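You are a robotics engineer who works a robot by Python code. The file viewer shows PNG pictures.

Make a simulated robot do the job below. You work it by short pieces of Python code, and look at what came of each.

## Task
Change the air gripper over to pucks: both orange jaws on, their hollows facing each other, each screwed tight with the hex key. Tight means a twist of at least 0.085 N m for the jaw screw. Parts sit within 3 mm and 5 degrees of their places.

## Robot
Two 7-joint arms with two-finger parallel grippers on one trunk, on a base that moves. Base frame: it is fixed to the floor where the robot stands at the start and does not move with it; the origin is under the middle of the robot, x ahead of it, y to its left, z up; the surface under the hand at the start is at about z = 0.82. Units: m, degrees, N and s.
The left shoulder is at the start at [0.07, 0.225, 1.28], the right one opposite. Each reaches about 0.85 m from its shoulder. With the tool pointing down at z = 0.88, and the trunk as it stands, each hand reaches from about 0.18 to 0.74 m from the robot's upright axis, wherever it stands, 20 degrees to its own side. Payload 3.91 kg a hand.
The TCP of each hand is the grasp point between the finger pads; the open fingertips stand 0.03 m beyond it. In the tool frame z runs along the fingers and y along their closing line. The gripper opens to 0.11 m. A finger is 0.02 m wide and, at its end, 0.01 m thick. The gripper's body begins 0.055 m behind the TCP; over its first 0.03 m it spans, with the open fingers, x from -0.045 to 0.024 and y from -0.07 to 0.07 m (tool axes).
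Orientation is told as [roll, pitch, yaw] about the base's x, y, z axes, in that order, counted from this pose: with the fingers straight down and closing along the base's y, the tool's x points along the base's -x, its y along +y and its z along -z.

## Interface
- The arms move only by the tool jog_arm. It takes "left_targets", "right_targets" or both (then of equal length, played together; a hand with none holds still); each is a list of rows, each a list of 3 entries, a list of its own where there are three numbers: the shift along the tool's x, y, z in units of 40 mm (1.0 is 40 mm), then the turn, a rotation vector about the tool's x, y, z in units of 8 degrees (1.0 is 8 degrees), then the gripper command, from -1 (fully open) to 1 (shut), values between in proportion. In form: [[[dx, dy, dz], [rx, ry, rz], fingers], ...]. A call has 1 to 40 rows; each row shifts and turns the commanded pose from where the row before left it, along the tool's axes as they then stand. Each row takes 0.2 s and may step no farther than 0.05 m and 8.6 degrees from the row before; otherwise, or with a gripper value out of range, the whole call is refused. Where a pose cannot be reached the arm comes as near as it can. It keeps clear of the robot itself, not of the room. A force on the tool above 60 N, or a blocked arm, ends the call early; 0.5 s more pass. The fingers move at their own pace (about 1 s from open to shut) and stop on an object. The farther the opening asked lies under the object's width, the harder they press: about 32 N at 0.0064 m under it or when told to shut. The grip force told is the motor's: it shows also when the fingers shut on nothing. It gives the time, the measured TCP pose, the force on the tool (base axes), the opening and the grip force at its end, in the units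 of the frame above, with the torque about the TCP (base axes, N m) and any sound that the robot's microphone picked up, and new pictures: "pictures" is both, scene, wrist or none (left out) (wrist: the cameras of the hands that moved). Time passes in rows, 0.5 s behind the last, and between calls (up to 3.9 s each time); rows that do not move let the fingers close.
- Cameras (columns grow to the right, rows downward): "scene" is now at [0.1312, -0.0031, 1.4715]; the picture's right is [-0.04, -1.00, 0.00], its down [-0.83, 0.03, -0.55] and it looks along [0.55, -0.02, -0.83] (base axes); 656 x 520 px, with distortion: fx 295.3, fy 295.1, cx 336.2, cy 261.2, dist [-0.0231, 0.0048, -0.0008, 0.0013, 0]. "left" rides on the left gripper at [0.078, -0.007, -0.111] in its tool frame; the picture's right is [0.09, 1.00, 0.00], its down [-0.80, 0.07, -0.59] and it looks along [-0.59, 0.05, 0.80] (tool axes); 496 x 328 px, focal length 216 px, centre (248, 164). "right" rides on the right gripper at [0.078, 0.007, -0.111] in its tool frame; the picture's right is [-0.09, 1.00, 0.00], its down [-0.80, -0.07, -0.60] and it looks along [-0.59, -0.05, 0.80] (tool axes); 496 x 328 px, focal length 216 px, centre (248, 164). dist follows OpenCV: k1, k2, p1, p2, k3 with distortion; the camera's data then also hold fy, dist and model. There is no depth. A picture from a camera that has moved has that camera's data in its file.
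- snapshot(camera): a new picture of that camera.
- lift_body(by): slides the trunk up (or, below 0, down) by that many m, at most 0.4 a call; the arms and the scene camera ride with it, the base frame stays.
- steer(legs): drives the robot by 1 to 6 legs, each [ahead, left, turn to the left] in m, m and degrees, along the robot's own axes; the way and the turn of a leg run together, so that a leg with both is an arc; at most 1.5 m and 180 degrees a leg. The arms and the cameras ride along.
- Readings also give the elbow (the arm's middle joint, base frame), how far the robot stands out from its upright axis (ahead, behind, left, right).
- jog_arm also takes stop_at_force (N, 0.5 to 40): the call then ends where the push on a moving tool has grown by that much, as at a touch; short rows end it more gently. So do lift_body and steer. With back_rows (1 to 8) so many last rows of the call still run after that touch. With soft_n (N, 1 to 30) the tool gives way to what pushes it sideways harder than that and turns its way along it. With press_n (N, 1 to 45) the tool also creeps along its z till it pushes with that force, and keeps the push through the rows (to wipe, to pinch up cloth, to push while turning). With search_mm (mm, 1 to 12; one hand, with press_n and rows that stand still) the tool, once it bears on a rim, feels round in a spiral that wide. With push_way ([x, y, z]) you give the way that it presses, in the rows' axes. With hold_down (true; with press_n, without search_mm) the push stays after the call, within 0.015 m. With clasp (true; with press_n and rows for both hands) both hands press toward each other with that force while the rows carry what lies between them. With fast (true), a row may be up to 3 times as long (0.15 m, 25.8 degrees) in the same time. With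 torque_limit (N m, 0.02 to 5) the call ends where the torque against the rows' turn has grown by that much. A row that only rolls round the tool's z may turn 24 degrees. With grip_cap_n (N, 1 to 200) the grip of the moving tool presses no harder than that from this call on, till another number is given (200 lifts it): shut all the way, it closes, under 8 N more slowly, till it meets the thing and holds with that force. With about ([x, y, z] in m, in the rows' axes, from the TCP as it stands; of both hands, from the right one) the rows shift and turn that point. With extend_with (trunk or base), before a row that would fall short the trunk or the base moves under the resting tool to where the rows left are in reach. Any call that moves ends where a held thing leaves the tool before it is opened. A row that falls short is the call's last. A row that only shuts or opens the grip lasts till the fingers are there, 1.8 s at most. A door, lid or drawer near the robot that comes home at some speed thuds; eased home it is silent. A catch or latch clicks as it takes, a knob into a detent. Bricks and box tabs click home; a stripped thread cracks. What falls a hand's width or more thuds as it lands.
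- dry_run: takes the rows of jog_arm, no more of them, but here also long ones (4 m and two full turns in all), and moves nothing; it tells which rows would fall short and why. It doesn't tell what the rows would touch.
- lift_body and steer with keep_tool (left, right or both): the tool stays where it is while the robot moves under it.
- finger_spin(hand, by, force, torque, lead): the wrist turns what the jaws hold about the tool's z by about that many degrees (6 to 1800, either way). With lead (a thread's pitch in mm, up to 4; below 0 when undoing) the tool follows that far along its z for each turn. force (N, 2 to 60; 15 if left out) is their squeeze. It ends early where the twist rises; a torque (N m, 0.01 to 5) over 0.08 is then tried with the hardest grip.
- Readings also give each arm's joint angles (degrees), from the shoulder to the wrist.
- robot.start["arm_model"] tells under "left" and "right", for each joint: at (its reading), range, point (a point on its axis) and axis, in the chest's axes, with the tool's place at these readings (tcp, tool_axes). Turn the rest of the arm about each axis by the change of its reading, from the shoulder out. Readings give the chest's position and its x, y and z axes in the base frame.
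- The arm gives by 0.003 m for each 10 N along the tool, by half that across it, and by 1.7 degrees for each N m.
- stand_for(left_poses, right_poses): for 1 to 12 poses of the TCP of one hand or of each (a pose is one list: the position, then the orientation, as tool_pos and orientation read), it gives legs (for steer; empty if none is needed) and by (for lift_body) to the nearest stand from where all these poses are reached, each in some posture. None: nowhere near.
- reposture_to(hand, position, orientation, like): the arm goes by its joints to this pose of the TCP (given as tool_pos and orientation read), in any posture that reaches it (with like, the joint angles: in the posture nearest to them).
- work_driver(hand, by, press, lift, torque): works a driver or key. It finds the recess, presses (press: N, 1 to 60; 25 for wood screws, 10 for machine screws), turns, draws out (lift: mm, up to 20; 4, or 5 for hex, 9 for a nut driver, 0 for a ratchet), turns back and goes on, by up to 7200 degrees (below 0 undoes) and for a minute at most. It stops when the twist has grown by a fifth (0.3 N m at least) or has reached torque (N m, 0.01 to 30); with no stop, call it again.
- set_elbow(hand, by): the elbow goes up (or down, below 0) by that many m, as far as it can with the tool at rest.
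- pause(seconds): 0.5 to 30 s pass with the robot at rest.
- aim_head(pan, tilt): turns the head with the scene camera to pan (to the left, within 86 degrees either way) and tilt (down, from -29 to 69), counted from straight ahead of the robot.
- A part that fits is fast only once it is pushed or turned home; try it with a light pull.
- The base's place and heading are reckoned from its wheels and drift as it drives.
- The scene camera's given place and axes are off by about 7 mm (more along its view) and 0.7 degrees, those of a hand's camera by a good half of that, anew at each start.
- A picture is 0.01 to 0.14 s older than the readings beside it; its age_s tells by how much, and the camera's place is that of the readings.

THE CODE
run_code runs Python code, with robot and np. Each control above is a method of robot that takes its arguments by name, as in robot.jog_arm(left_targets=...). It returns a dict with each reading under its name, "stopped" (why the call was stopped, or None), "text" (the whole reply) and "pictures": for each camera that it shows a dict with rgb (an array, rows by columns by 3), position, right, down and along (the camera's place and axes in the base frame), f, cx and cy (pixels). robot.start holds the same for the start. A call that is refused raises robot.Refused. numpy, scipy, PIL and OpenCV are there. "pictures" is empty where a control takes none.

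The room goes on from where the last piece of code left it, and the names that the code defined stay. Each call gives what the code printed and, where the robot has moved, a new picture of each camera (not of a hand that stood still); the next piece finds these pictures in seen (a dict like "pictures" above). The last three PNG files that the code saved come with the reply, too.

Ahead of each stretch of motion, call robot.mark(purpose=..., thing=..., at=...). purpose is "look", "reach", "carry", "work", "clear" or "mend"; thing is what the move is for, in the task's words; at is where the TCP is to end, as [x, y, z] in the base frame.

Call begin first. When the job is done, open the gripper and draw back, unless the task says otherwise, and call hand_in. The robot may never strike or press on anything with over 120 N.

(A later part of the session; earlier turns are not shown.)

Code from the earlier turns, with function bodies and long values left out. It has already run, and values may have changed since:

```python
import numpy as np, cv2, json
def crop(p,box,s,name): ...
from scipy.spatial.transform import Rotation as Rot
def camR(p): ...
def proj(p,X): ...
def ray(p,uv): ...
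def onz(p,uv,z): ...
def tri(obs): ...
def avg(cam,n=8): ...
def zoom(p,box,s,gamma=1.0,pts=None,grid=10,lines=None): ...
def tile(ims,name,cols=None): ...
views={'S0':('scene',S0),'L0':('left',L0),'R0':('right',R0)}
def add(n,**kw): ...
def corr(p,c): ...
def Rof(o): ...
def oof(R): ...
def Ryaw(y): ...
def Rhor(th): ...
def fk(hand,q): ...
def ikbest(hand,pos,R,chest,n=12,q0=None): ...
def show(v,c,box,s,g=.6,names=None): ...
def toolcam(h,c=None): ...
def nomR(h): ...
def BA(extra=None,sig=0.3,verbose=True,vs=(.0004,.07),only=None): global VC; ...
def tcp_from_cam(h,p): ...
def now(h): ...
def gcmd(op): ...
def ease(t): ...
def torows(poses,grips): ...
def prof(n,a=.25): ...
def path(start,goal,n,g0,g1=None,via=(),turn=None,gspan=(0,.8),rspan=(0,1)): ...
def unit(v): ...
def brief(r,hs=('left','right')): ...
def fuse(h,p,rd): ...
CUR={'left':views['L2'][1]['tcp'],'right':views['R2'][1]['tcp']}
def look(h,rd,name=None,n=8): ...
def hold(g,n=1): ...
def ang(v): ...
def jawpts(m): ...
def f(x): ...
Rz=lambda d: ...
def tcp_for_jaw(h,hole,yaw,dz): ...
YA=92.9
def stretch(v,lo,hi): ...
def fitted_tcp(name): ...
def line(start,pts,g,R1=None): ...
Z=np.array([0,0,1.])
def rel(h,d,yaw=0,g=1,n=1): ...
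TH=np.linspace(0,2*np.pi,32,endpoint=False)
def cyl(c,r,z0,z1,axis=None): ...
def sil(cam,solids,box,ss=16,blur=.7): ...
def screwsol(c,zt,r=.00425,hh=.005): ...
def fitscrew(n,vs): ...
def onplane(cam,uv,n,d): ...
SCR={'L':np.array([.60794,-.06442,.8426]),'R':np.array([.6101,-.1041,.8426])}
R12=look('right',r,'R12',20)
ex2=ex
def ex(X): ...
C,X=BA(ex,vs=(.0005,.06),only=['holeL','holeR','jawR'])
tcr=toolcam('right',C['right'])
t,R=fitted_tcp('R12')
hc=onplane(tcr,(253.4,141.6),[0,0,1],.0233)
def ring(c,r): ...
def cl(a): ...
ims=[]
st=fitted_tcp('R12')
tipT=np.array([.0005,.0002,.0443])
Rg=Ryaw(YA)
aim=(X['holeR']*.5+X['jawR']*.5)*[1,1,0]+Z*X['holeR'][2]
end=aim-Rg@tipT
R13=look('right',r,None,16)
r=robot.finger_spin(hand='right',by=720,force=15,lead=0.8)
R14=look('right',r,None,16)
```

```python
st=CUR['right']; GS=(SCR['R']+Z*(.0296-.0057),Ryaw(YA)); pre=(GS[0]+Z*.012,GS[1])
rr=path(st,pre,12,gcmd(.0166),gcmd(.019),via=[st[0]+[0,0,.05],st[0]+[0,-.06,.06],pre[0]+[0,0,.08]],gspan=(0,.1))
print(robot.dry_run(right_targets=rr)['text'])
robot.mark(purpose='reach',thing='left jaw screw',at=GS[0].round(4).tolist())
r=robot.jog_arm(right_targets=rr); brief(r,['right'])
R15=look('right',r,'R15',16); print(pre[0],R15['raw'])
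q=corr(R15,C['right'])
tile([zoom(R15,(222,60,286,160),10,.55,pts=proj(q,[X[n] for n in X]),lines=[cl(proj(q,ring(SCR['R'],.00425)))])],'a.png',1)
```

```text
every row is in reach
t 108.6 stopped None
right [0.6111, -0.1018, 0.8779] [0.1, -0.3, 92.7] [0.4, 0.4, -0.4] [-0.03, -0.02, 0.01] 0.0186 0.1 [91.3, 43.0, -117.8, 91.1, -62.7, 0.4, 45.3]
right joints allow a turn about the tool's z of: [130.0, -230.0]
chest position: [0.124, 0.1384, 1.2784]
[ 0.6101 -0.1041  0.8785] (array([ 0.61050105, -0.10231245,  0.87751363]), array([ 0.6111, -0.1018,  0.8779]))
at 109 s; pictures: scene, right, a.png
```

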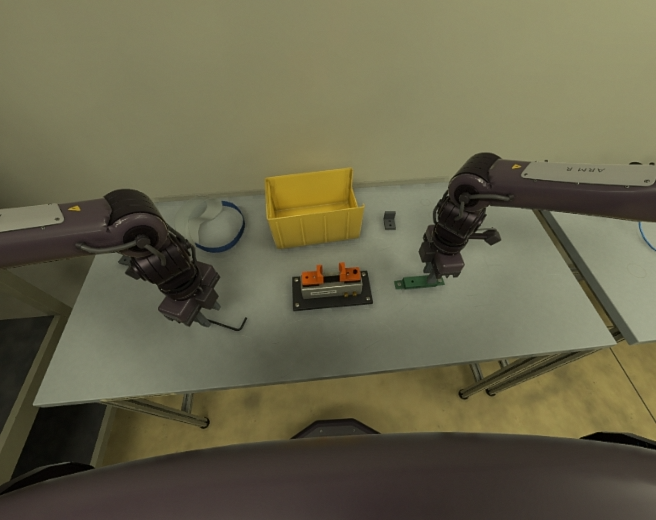

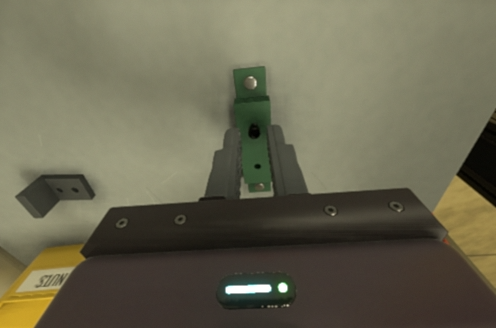

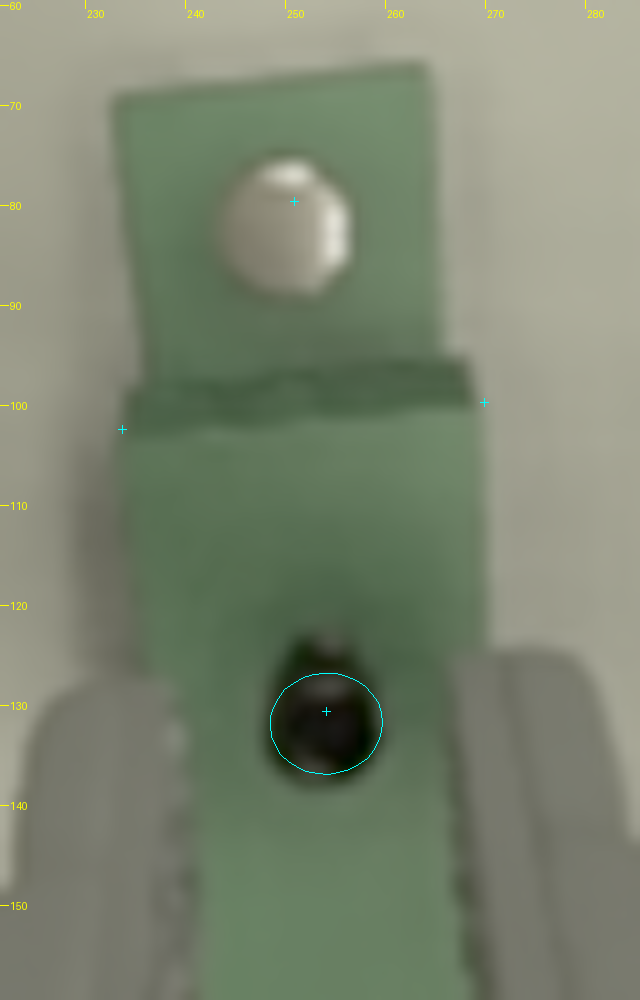

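```python
st=CUR['right']; hc2=onplane(tcr,(253.6,133.3),[0,0,1],st[0][2]-.8426); print(hc2*1e3)
head=st[0]+st[1]@hc2; GS=(head*[1,1,0]+Z*(.8426+.0236),Ryaw(YA))
robot.mark(purpose='reach',thing='left jaw screw',at=GS[0].round(4).tolist())
r=robot.jog_arm(right_targets=path(st,GS,2,gcmd(.0186))+hold(gcmd(.0186))+hold(1)); brief(r,['right'])
R16=look('right',r,None,12); print(GS[0],R16['raw'])
im1=zoom(R16,(232,110,276,155),19,.55)
if .007<r['right_opening']<.0105:
    st=CUR['right']; HH=(np.array([X['holeL'][0],X['holeL'][1],.952]),Ryaw(YA))
    up=(st[0]+Z*.018,st[1])
    rr=line(st,[st[0]+Z*.006,up[0]],1)+path(up,HH,14,1,via=[up[0]+Z*.10,up[0]+[0,.06,.125],HH[0]+[0,-.02,.07]])
    robot.mark(purpose='carry',thing='left jaw screw',at=[.5951,.1887,.928])
    # clearance of the screw's tip over the uprights
    p,R=st
    for row in rr:
        p=p+R@np.array(row[0])*.04; R=R@Rot.from_rotvec(np.radians(np.array(row[1])*8)).as_matrix(); print(np.round(p[1],3),np.round(p[2]-.0443,3),end=' | ')
tile([im1],'a.png')
```

```text
[ 1.05355135  0.26038598 35.10681428]
t 110.0 stopped None
right [0.611, -0.1031, 0.8655] [-0.4, -0.1, 93.3] [0.0, -0.1, 0.2] [0.02, -0.02, 0.02] 0.0089 31.7 [89.9, 42.7, -118.2, 90.1, -61.2, -0.4, 44.2]
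right joints allow a turn about the tool's z of: [140.0, -230.0]
chest position: [0.124, 0.1384, 1.2784]
[ 0.61054635 -0.10296228  0.8662    ] (array([ 0.6115136 , -0.1039886 ,  0.86640891]), array([ 0.611 , -0.1031,  0.8655]))
-0.104 0.828 | -0.104 0.84 | -0.103 0.85 | -0.101 0.868 | -0.094 0.892 | -0.073 0.918 | -0.045 0.936 | -0.014 0.946 | 0.019 0.952 | 0.052 0.955 | 0.085 0.954 | 0.117 0.95 | 0.149 0.942 | 0.172 0.93 | 0.184 0.917 | 0.189 0.908 |
at 110 s; pictures: scene, right, a.png
```

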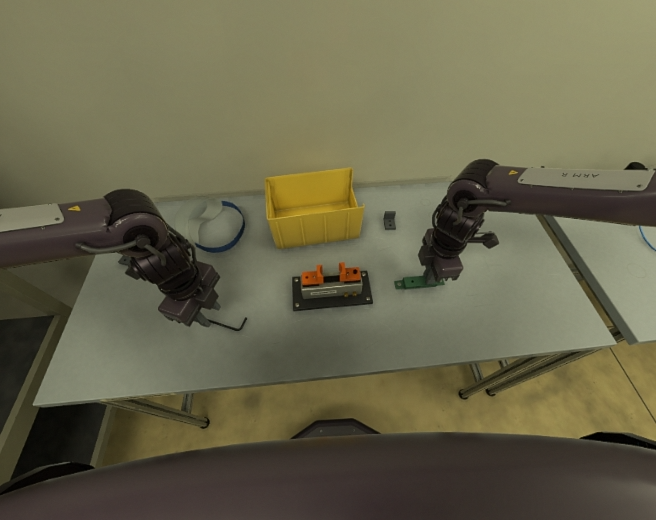

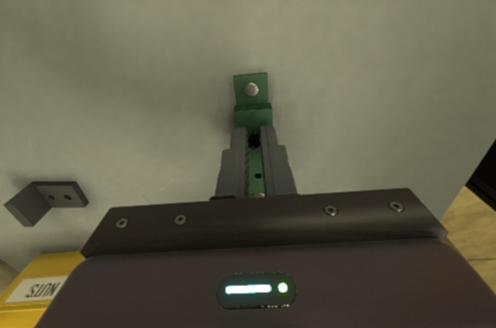

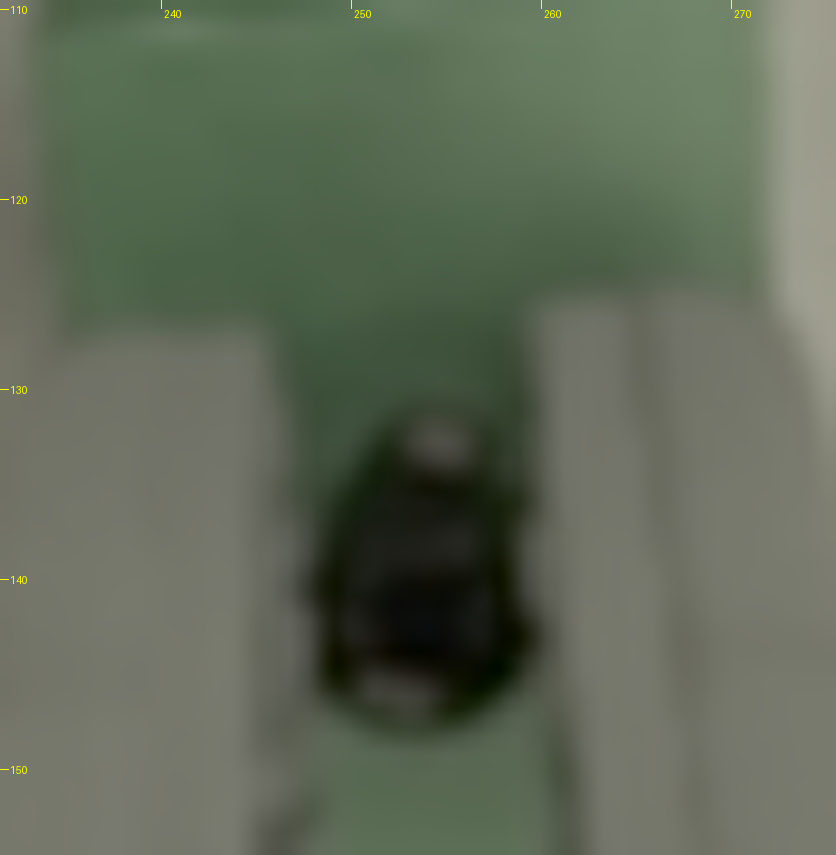

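```python
robot.mark(purpose='carry',thing='left jaw screw',at=[.5951,.1887,.928])
r=robot.jog_arm(right_targets=rr); brief(r,['right'])
R17=look('right',r,'R17',20); print(HH[0],R17['raw'])
tile([show(R17,'right',(195,0,305,195),5,.6),zoom(R17,(232,100,276,155),19,.55)],'a.png',2)
```

```text
t 114.3 stopped None
right [0.5942, 0.1886, 0.9521] [0.2, 0.0, 92.7] [-0.5, 0.8, -0.3] [-0.05, 0.0, 0.0] 0.0089 32.3 [98.8, -0.7, -113.8, 78.7, -68.0, 13.1, 77.5]
right joints allow a turn about the tool's z of: [100.0, -270.0]
chest position: [0.1239, 0.1415, 1.2775]
[0.59512817 0.18869589 0.952     ] (array([0.59549837, 0.18710268, 0.95246047]), array([0.5942, 0.1886, 0.9521]))
at 114 s; pictures: scene, right, a.png
```

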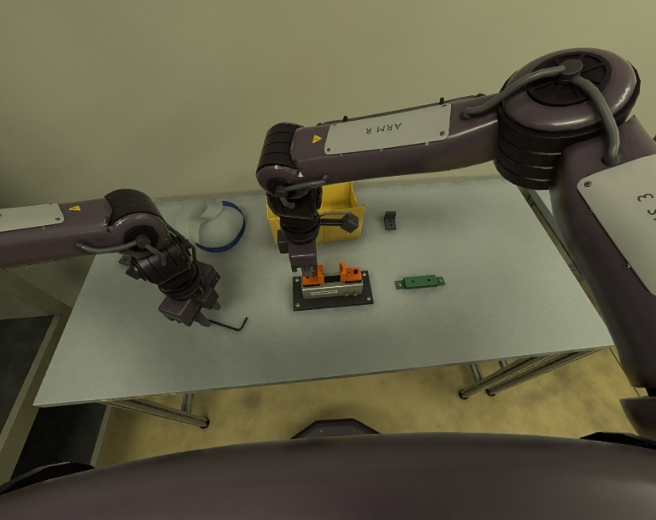

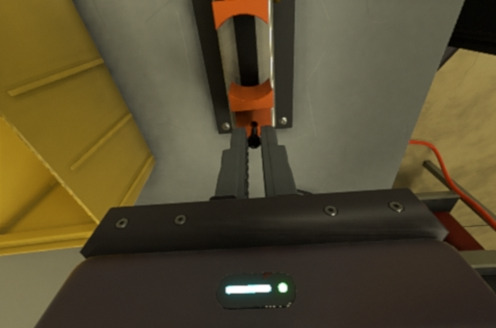

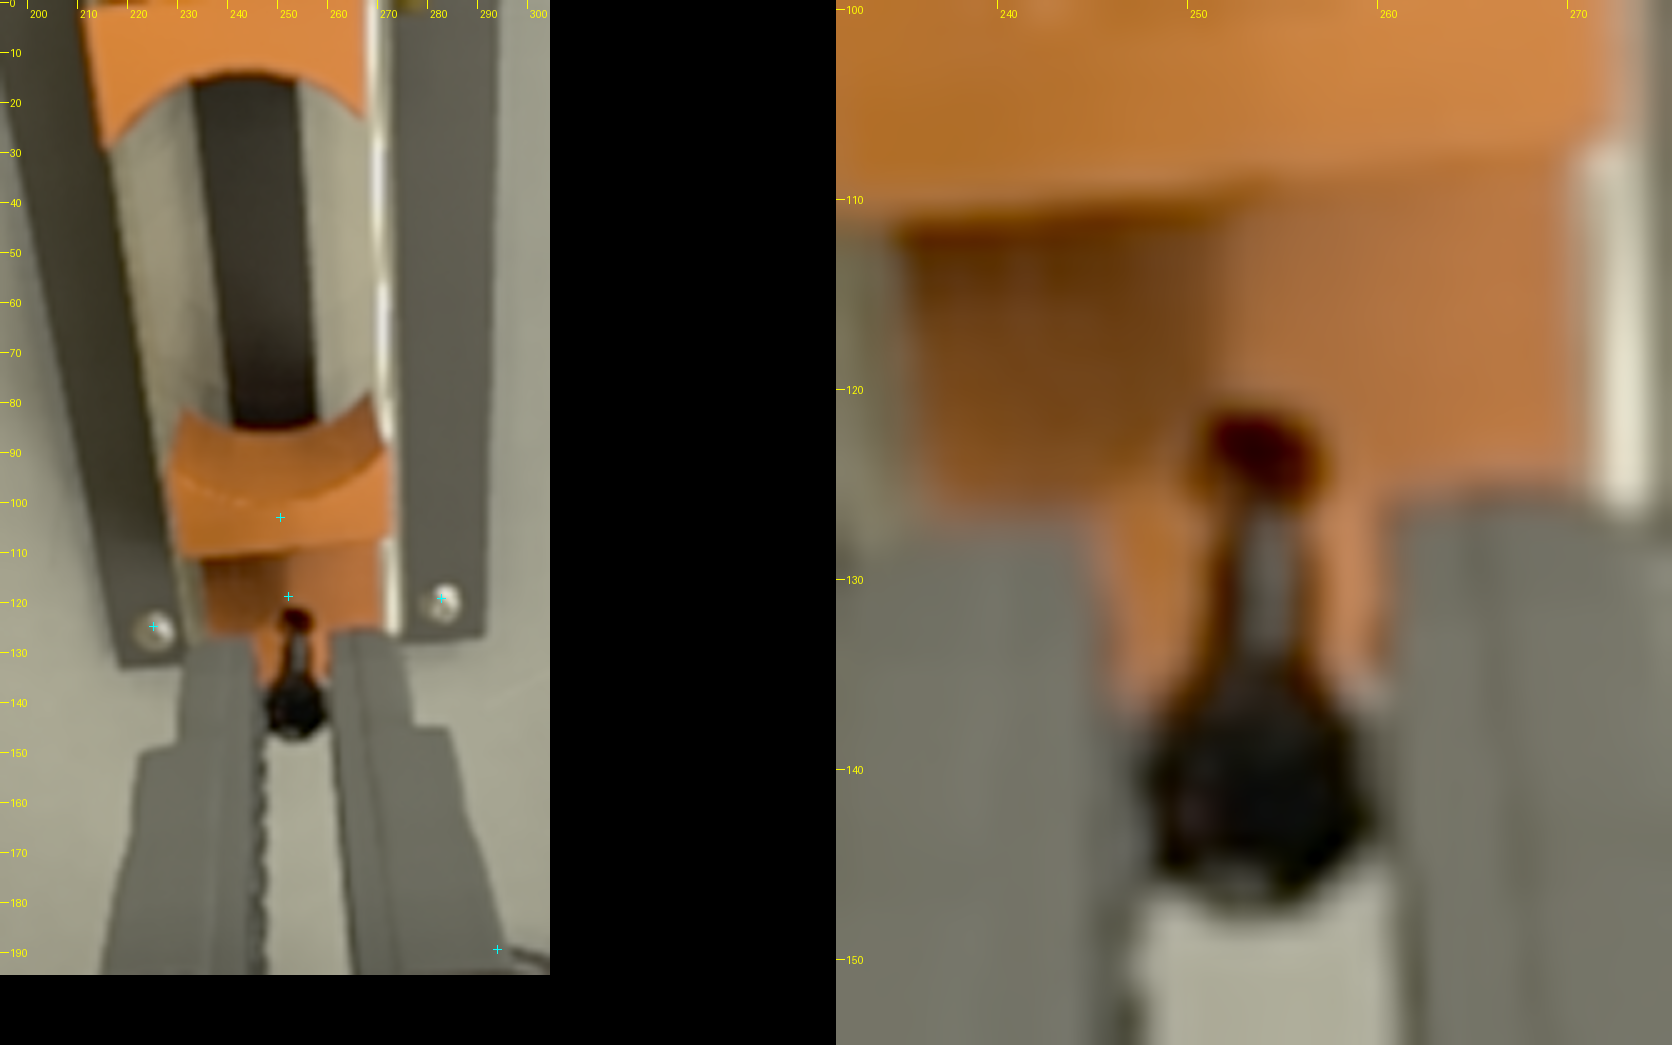

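```python
add('boltFL',R17=(225.6,125.8));add('boltNL',R17=(282.8,120.2))
add('jawL',R17=(253.6,124.3)); X['jawL']=X['holeL']+Z*.006
ex3=ex
def ex(X): return ex3(X)+[(X['jawL'][2]-X['holeL'][2]-.006)/.0002]
C,X=BA(ex,vs=(.0005,.06),only=['holeL','holeR','jawR','jawL'])
tcr=toolcam('right',C['right'])
st=fitted_tcp('R17'); t,R=st; print(t,oof(R)); print('hole in tool',(R.T@(X['jawL']-t)*1e3).round(2),'thread',(R.T@(X['holeL']-t)*1e3).round(2))
hc=onplane(tcr,(253.5,142.6),[0,0,1],.0234); print('head',hc*1e3,'shank',onplane(tcr,(253.8,131),[1,0,0],hc[0])*1e3)
tipT=np.array([hc[0],.0003,.0444])
Rg=Ryaw(YA); aim=(X['holeL']*.35+X['jawL']*.65)*[1,1,0]+Z*X['holeL'][2]; end=aim-Rg@tipT
print(end-st[0])
robot.mark(purpose='carry',thing='left jaw screw',at=(end-Z*.003).round(4).tolist())
r=robot.jog_arm(right_targets=line(st,[end+Z*d for d in [.016,.011]+list(np.arange(.008,-.0056,-.0015))],1,Rg),stop_at_force=4); brief(r,['right'])
R18=look('right',r,None,16); print(end,R18['raw'])
tile([zoom(R18,(222,95,286,160),14,.55)],'a.png',1)
```

```text
cost 62.97238369874796 292 drift,tip [-1.39  0.45 -0.78 -0.17 -0.38]
scene [-4.4 -0.   9.8] [0.28 0.3  0.35] sd [1.7 2.7 1. ]
left [2.6 2.4 2.3] [ 0.06  0.04 -0.02] sd [0.3 0.5 0.5]
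right [-3.6  0.3  0.7] [ 0.6  -0.18  0.2 ] sd [0.3 0.5 0.5]
S0 [ 0.   0.1 -0.1] [-0.01  0.01  0.01]; L0 [-0.1  0.2 -0.2] [-0.02 -0.02 -0.  ]; R0 [ 0.1 -0.   0.1] [-0.01  0.   -0.02]; S1 [-0.1 -0.1  0.1] [ 0.02 -0.   -0.  ]; L1 [ 0.  -0.1 -0.1] [0.02 0.   0.01]; R1 [ 0.3  0.3 -0.3] [-0.03  0.02 -0.  ]; L2 [-0.   0.2  0.1] [-0.01  0.   -0.  ]; R2 [-0.4 -0.9 -0.4] [ 0.05 -0.01 -0.01]; L4 [ 0.2 -0.1 -0.3] [ 0.02  0.02 -0.02]; R4 [-0.  -0.3 -0.2] [ 0.02 -0.01  0.02]; L8 [ 0.1  0.  -0. ] [-0.  0.  0.]; R8 [ 0.2 -0.1  0.1] [0.01 0.   0.02]; R10 [-0.1 -0.3 -0. ] [ 0.01 -0.    0.  ]; R12 [ 0.5 -0.6 -0.2] [0.04 0.02 0.01]; R15 [0. 0. 0.] [0. 0. 0.]; R17 [-0.  -0.4 -0.1] [ 0.03 -0.   -0.  ]; 
holeL [0.5951 0.1888 0.8863] [0.3 0.3 0.5] L0 0.3
holeR [0.6008 0.0809 0.8863] [0.3 0.3 0.6] L0 0.4
jawR [0.6009 0.082  0.8923] [0.5 0.5 0.6] R12 0.0
jawL [0.5941 0.1906 0.8923] [0.5 0.5 0.6] R17 0.0
[0.59488251 0.18740173 0.95208644] [1.91890081e-01 3.45521988e-02 9.27160818e+01]
hole in tool [-3.3   0.41 59.77] thread [-1.4  -0.52 65.77]
head [-0.17130944 -0.14629877 23.4       ] shank [-0.17130944  0.43880149 41.24141562]
[-0.00010554  0.0024261  -0.02136959]
t 117.4 stopped stopped in row 12 (right hand): the force on the tool changed by as much as was asked; the commanded pose now lies on the row's line, as far along as the tool got
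right [0.5936, 0.1897, 0.9272] [-0.1, 0.1, 93.3] [-0.9, -0.6, -0.6] [-0.01, 0.0, 0.01] 0.0088 32.0 [96.1, -1.9, -115.3, 76.8, -66.3, 11.1, 76.7]
right joints allow a turn about the tool's z of: [100.0, -270.0]
chest position: [0.1239, 0.1414, 1.2774]
stopped in row 12 (right hand): the force on the tool changed by as much as was asked; the commanded pose now lies on the row's line, as far along as the tool got
[0.59477697 0.18982782 0.93071685] (array([0.59541754, 0.18962524, 0.92833824]), array([0.5936, 0.1897, 0.9272]))
at 117 s; pictures: scene, right, a.png
```

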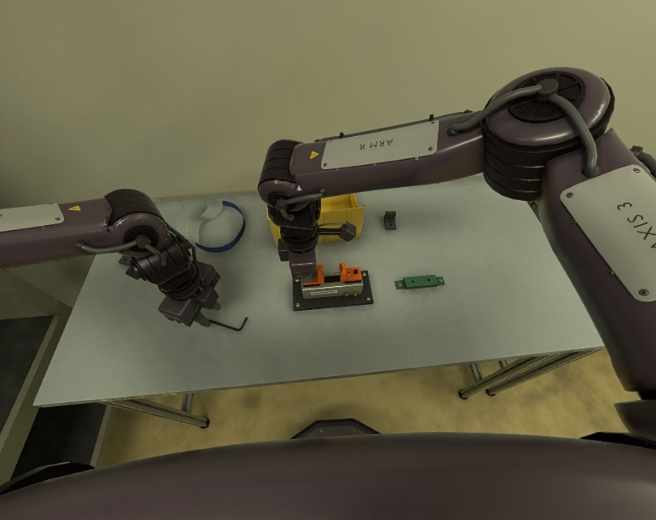

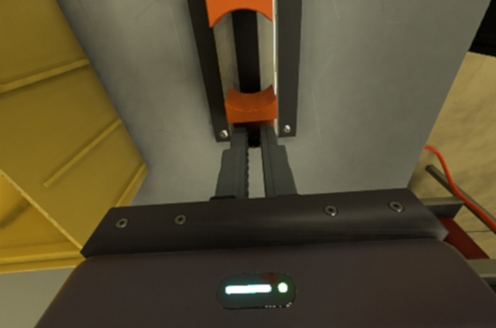

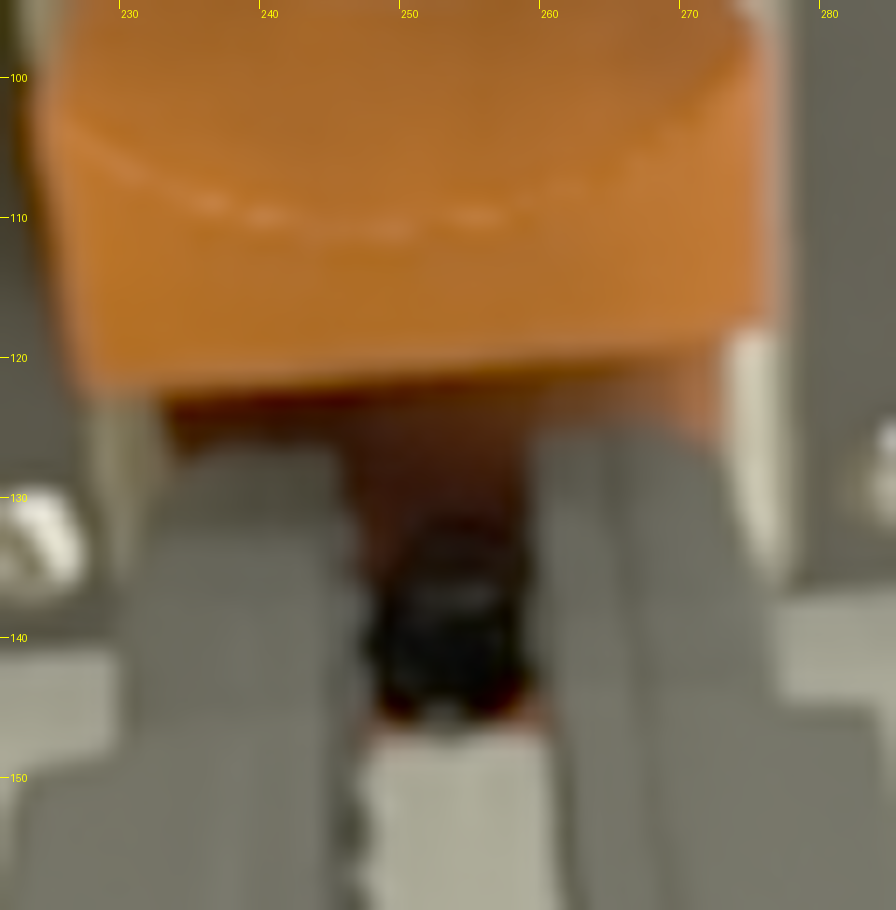

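```python
robot.mark(purpose='work',thing='left jaw screw',at=[.5945,.1897,.926])
r=robot.finger_spin(hand='right',by=720,force=15,lead=0.8); brief(r)
R19=look('right',r,None,16); print(R19['raw'])
L19=look('left',r,'L19',12); print(L19['raw'])
tile([zoom(R19,(212,95,296,175),12,.5),show(L19,'left',(205,50,300,175),8,.6)],'a.png',2)
```

```text
t 161.3 stopped None
left [0.5229, 0.4005, 0.8976] [-0.2, -0.2, -110.3] [-0.3, 0.6, 0.3] [-0.02, -0.01, 0.0] 0.0305 0.1 [97.9, 56.4, -122.8, 112.6, -64.0, -5.8, 33.3]
right [0.5959, 0.1887, 0.9263] [-0.2, 0.2, 92.0] [-0.5, 1.0, -0.4] [-0.01, -0.03, 0.03] 0.0162 0.0 [81.3, 1.8, -94.3, 71.7, -82.7, -7.3, 67.7]
chest position: [0.1234, 0.1411, 1.2778]
fingers rolled: 720.0
strokes: 5
(array([0.59516768, 0.18723089, 0.92642461]), array([0.5959, 0.1887, 0.9263]))
(array([0.5251    , 0.39919842, 0.89715403]), array([0.5229, 0.4005, 0.8976]))
at 161 s; pictures: scene, right
```

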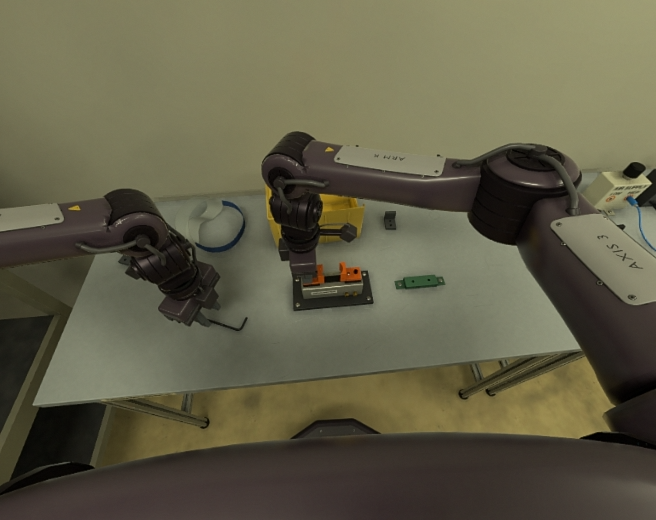

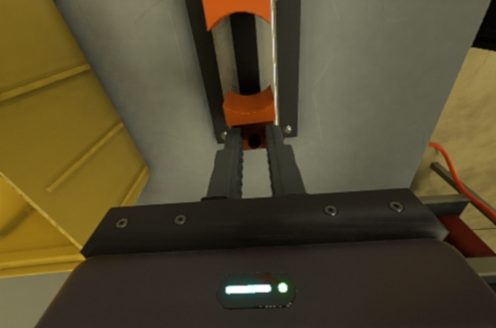

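```python
tile([zoom(R18,(195,0,305,165),6,.5),zoom(R19,(195,0,305,165),6,.5),show(L19,'left',(205,50,300,175),8,.6)],'d.png',3)
S4=avg('scene'); zoom(S4,(285,250,380,315),12,.7).save('e.png')
```

```text
at 161 s; pictures: e.png
```

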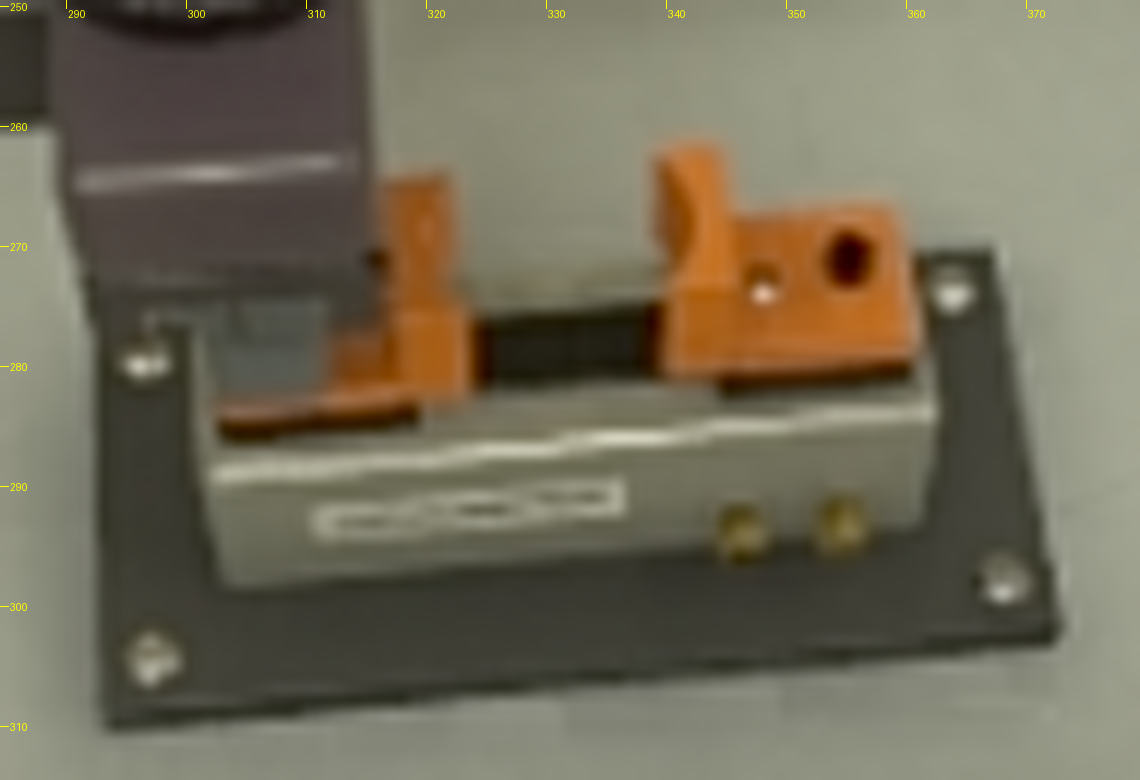

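View /workdir/runs/start0/d.png

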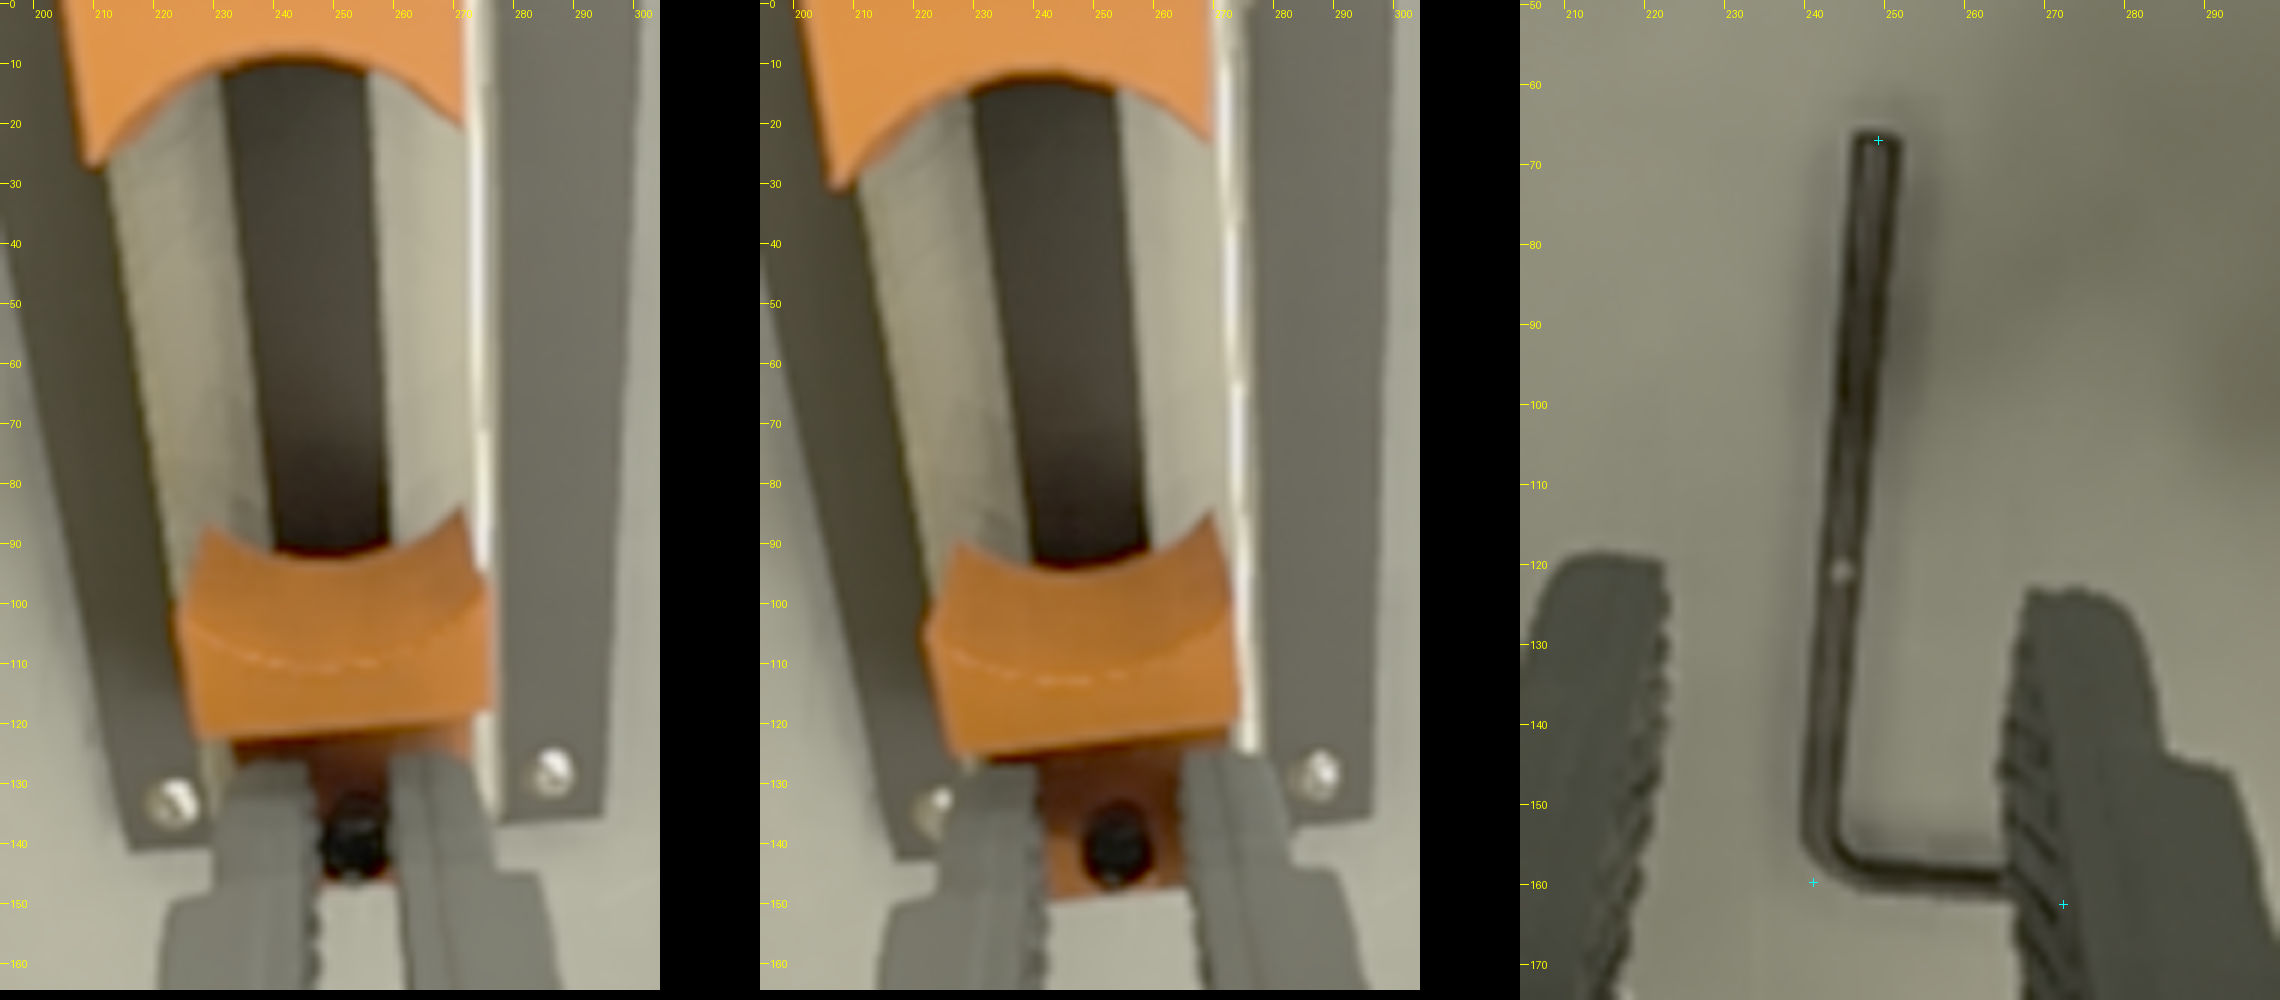

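```python
def jawyaw(q,pts,z):
    a,b=[onz(q,p,z) for p in pts]; return ang(b-a)
q=corr(R19,C['right'])
print('left jaw edge dirs',jawyaw(q,[(274.3,120.3),(226.8,125.5)],.9163),jawyaw(q,[(269.7,84.5),(228,89.7)],.8863),'right jaw',jawyaw(q,[(269.7,24),(207.5,32)],.9163),'plate',jawyaw(q,[(296.3,135.5),(217,143)],.826))
views.pop('R15',None)
add('keyTip',L19=(249.2,66.3));add('keyElb',L19=(241.2,159.3))
C,X=BA(ex,vs=(.0005,.06),only=['keyTip','keyElb','keyShort','gNL'],verbose=False)
q=VC['L19']; a=onz(q,(249.2,66.3),.8218); b=onz(q,(242.0,150),.8218); kd=unit(a-b); print(a,b,ang(kd),X['keyElb'],(a-X['keyElb'])@kd)
KEY0=(a.copy(),ang(kd))
KY=ang(kd)-180; KG=a-.028*kd; GK=(np.array([KG[0],KG[1],.8495]),Ryaw(KY))
TH0=-50; KP=np.array([.515,.165]); RLh=Rhor(TH0)
HOL=(np.r_[KP,.975]-RLh[:,2]*.0275,RLh)
HOR=(np.r_[KP,.975-.028+.086+.06],Ryaw(TH0+90))
sl=fitted_tcp('L19'); sr=CUR['right']
rl0=path(sl,GK,5,gcmd(.03),gcmd(.016))
rl1=path(GK,HOL,20,1,via=[GK[0]+Z*.10,GK[0]+[0,-.05,.14]],rspan=(.1,1))
rr1=path(sr,HOR,20,gcmd(.0162),gcmd(.03),via=[sr[0]+Z*.10,sr[0]+Z*.17],rspan=(.2,1),gspan=(.3,.9))
print(robot.dry_run(left_targets=rl0+rl1,right_targets=hold(gcmd(.0162),5)+rr1)['text'])
ch=np.array([.1234,.1411,1.2778])
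print(ikbest('left',*HOL,ch,2),ikbest('right',*HOR,ch,2))
print(HOL,HOR[0])
```

```text
left jaw edge dirs 3.666653336232723 3.8144487891075465 right jaw 2.9735665889805643 plate 3.085941472118458
[0.53656034 0.43274786 0.8218    ] [0.50872464 0.35739476 0.8218    ] 69.7255986077177 [0.50468475 0.34655689 0.82214125] 0.09189632858760201
every row is in reach
(array([ 18.,  61., -82., 121.,  33.,  10.,  36.]), 0.0, 23) (array([ 125.,    8., -112.,  106.,  -64.,   29.,  148.]), 0.0, 20)
(array([0.49732334, 0.18606622, 0.975     ]), array([[ 0.        ,  0.76604444,  0.64278761],
       [ 0.        ,  0.64278761, -0.76604444],
       [-1.        ,  0.        ,  0.        ]])) [0.515 0.165 1.093]
at 161 s; pictures: scene
```

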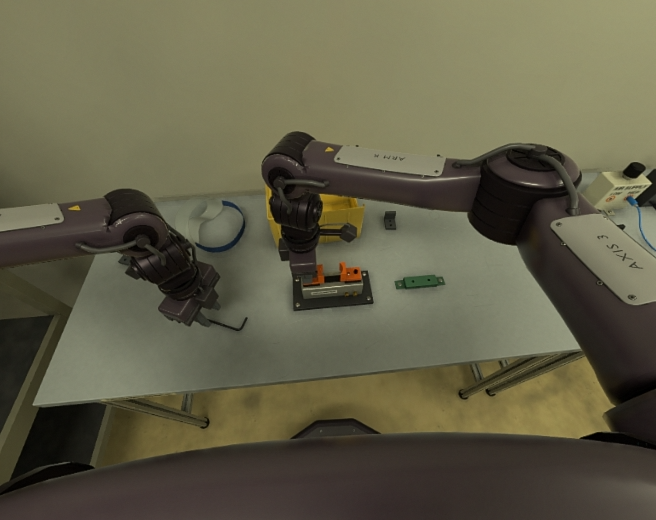

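```python
G0=GK[0]*[1,1,0]
robot.mark(purpose='reach',thing='hex key',at=[round(G0[0],4),round(G0[1],4),.850])
rows=line(sl,[G0+Z*z for z in(.880,.864,.856,.854,.8525,.851,.8495,.848,.8465)],gcmd(.016),GK[1])
rows+=[[[0,0,-.0004/.04],[0,0,0],gcmd(.016)]]
r=robot.jog_arm(left_targets=rows,stop_at_force=2.5,back_rows=1); brief(r,['left'])
L20=look('left',r,None,12); print(L20['raw'])
tile([show(L20,'left',(205,70,300,195),8,.6)],'a.png',1)
```

```text
t 165.1 stopped None
left [0.5267, 0.4054, 0.8507] [-0.1, 0.0, -110.4] [0.5, 0.6, 0.2] [-0.01, -0.04, -0.01] 0.0157 0.0 [87.4, 54.7, -120.5, 105.6, -58.7, -10.0, 28.2]
left joints allow a turn about the tool's z of: [210.0, -150.0]
a touch in row 9; it went on from row 10
chest position: [0.1233, 0.1408, 1.2846]
(array([0.5268049 , 0.40600756, 0.84967992]), array([0.5267, 0.4054, 0.8507]))
at 165 s; pictures: scene, left, a.png
```

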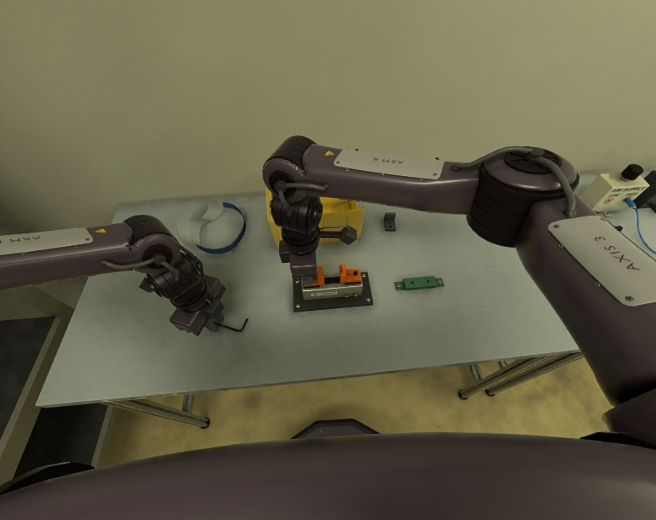

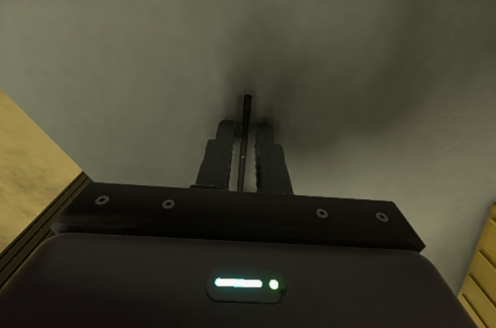

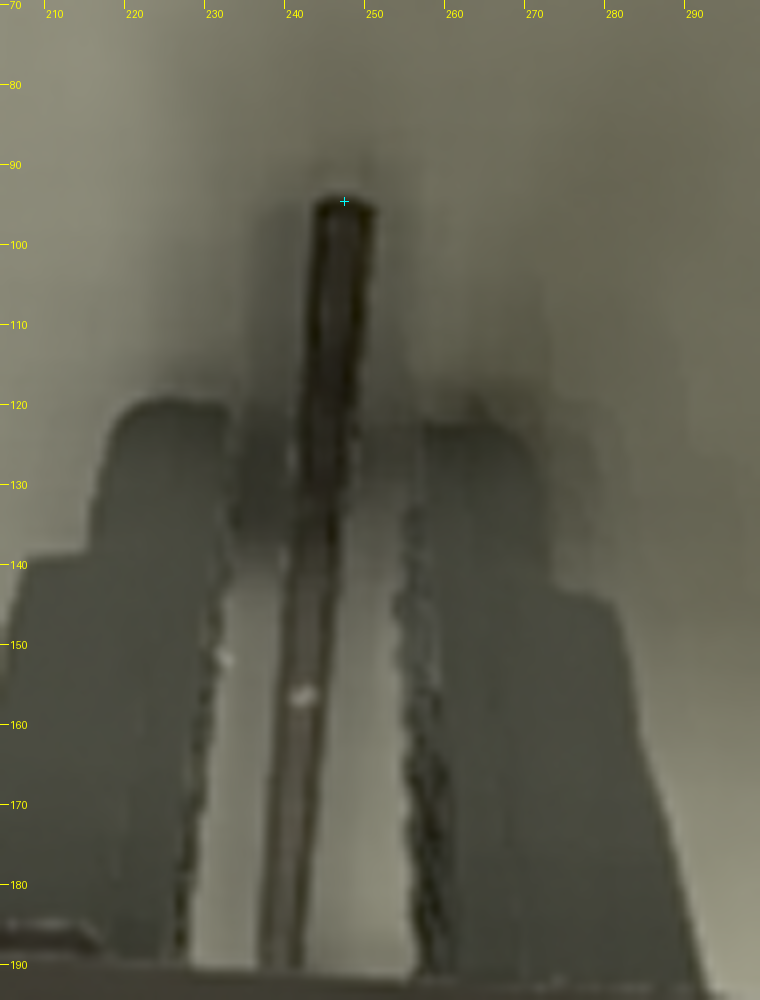

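```python
KPICK=CUR['left']
r=robot.jog_arm(left_targets=hold(1)); brief(r,['left'])
L21=look('left',r,None,12); print(L21['raw'])
S5=avg('scene')
tile([show(L21,'left',(205,70,300,195),7,.5),zoom(S5,(200,300,260,345),14,.6)],'a.png',2)
```

```text
t 165.9 stopped None
left [0.5267, 0.4053, 0.8507] [-0.1, 0.0, -110.4] [-0.5, 0.4, 0.2] [-0.01, -0.01, 0.0] 0.0044 32.3 [87.4, 54.7, -120.4, 105.6, -58.7, -9.9, 28.2]
left joints allow a turn about the tool's z of: [210.0, -150.0]
chest position: [0.1233, 0.1409, 1.2846]
(array([0.5267755 , 0.40596777, 0.84969935]), array([0.5267, 0.4053, 0.8507]))
at 166 s; pictures: scene, left, a.png
```

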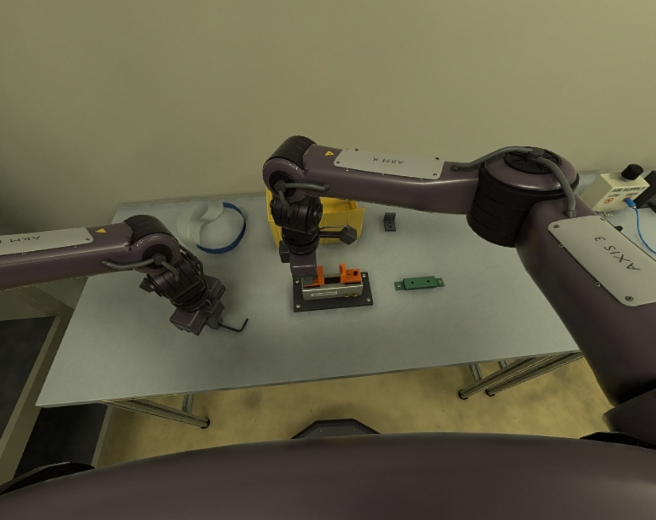

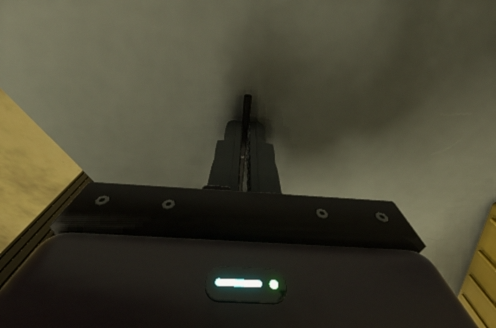

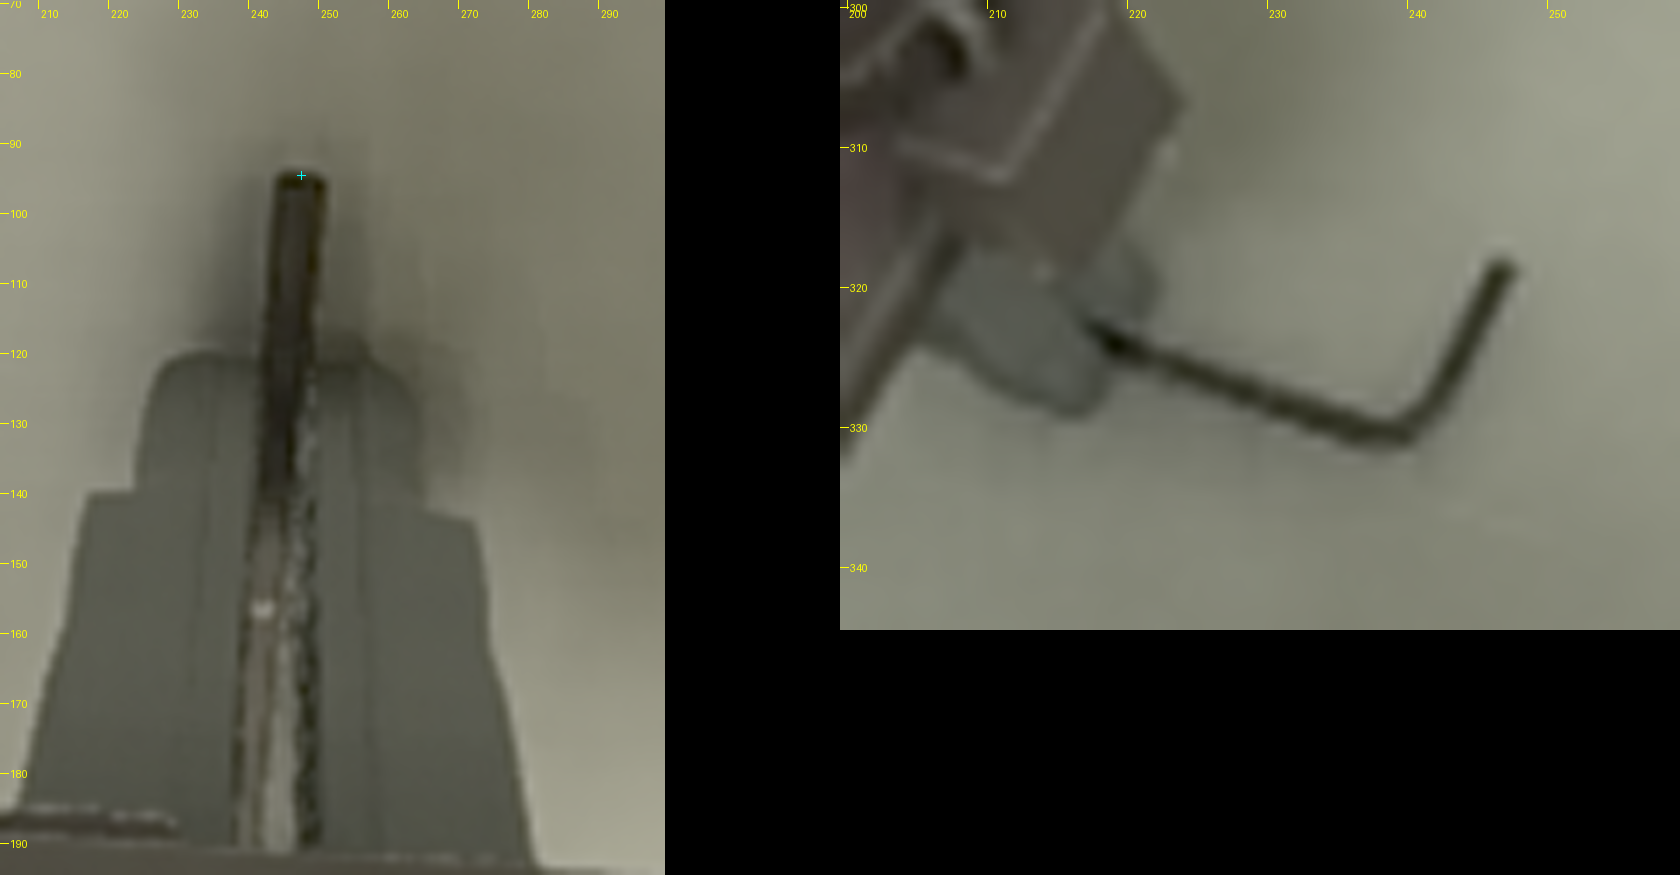

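```python
def box(x,y,z,s=.008):
    g=[np.linspace(a,b,max(2,int((b-a)/s)+1)) for a,b in(x,y,z)]; P_=np.stack(np.meshgrid(*g),-1).reshape(-1,3); return P_
def handcloud(op):
    return np.r_[box((-.01,.01),(op/2,op/2+.01),(0,.03),.005),box((-.01,.01),(-op/2-.01,-op/2),(0,.03),.005),box((-.01,.01),(-op/2-.015,op/2+.015),(-.055,-.05)),
      box((-.01,.01),(op/2,op/2+.015),(-.055,0)),box((-.01,.01),(-op/2-.015,-op/2),(-.055,0)),box((-.045,.03),(-.07,.07),(-.12,-.055),.012),box((-.045,.045),(-.045,.045),(-.24,-.12),.015),box((.055,.11),(-.03,.03),(-.15,-.09),.012)]
def play(st,rows):
    p,R=st;o=[]
    for row in rows:
        p=p+R@np.array(row[0])*.04; R=R@Rot.from_rotvec(np.radians(np.array(row[1])*8)).as_matrix(); o.append((p,R))
    return o
from scipy.spatial import cKDTree
keyL=np.r_[np.c_[np.linspace(-.064,.028,20),np.zeros(20),np.full(20,.028)],np.c_[np.full(8,-.064),np.linspace(0,.033,8),np.full(8,.028)]]
sl=CUR['left']; sr=CUR['right']
rl1=path(sl,HOL,21,1,via=[sl[0]+Z*.10,sl[0]+[0,-.05,.135]],rspan=(.08,1))
rr1=path(sr,HOR,15,gcmd(.0162),gcmd(.03),via=[sr[0]+Z*.10,sr[0]+Z*.17],rspan=(.2,1),gspan=(.3,.9))+hold(gcmd(.03),6)
A=np.r_[handcloud(.004),keyL];B=handcloud(.03)
for (p,R),(p2,R2_) in zip(play(sl,rl1),play(sr,rr1)):
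    a=A@R.T+p;b=B@R2_.T+p2; print(round(cKDTree(a).query(b)[0].min(),3),round(a[:,2].min(),3),end=' | ')
robot.mark(purpose='carry',thing='hex key',at=HOL[0].round(4).tolist())
print(robot.dry_run(left_targets=rl1,right_targets=rr1)['text'])
```

```text
0.107 0.825 | 0.107 0.833 | 0.107 0.843 | 0.115 0.855 | 0.124 0.869 | 0.128 0.884 | 0.126 0.897 | 0.114 0.909 | 0.103 0.918 | 0.093 0.924 | 0.085 0.929 | 0.076 0.933 | 0.064 0.927 | 0.053 0.915 | 0.044 0.904 | 0.036 0.892 | 0.03 0.883 | 0.028 0.876 | 0.028 0.871 | 0.028 0.867 | 0.028 0.865 | every row is in reach
at 166 s; pictures: scene
```

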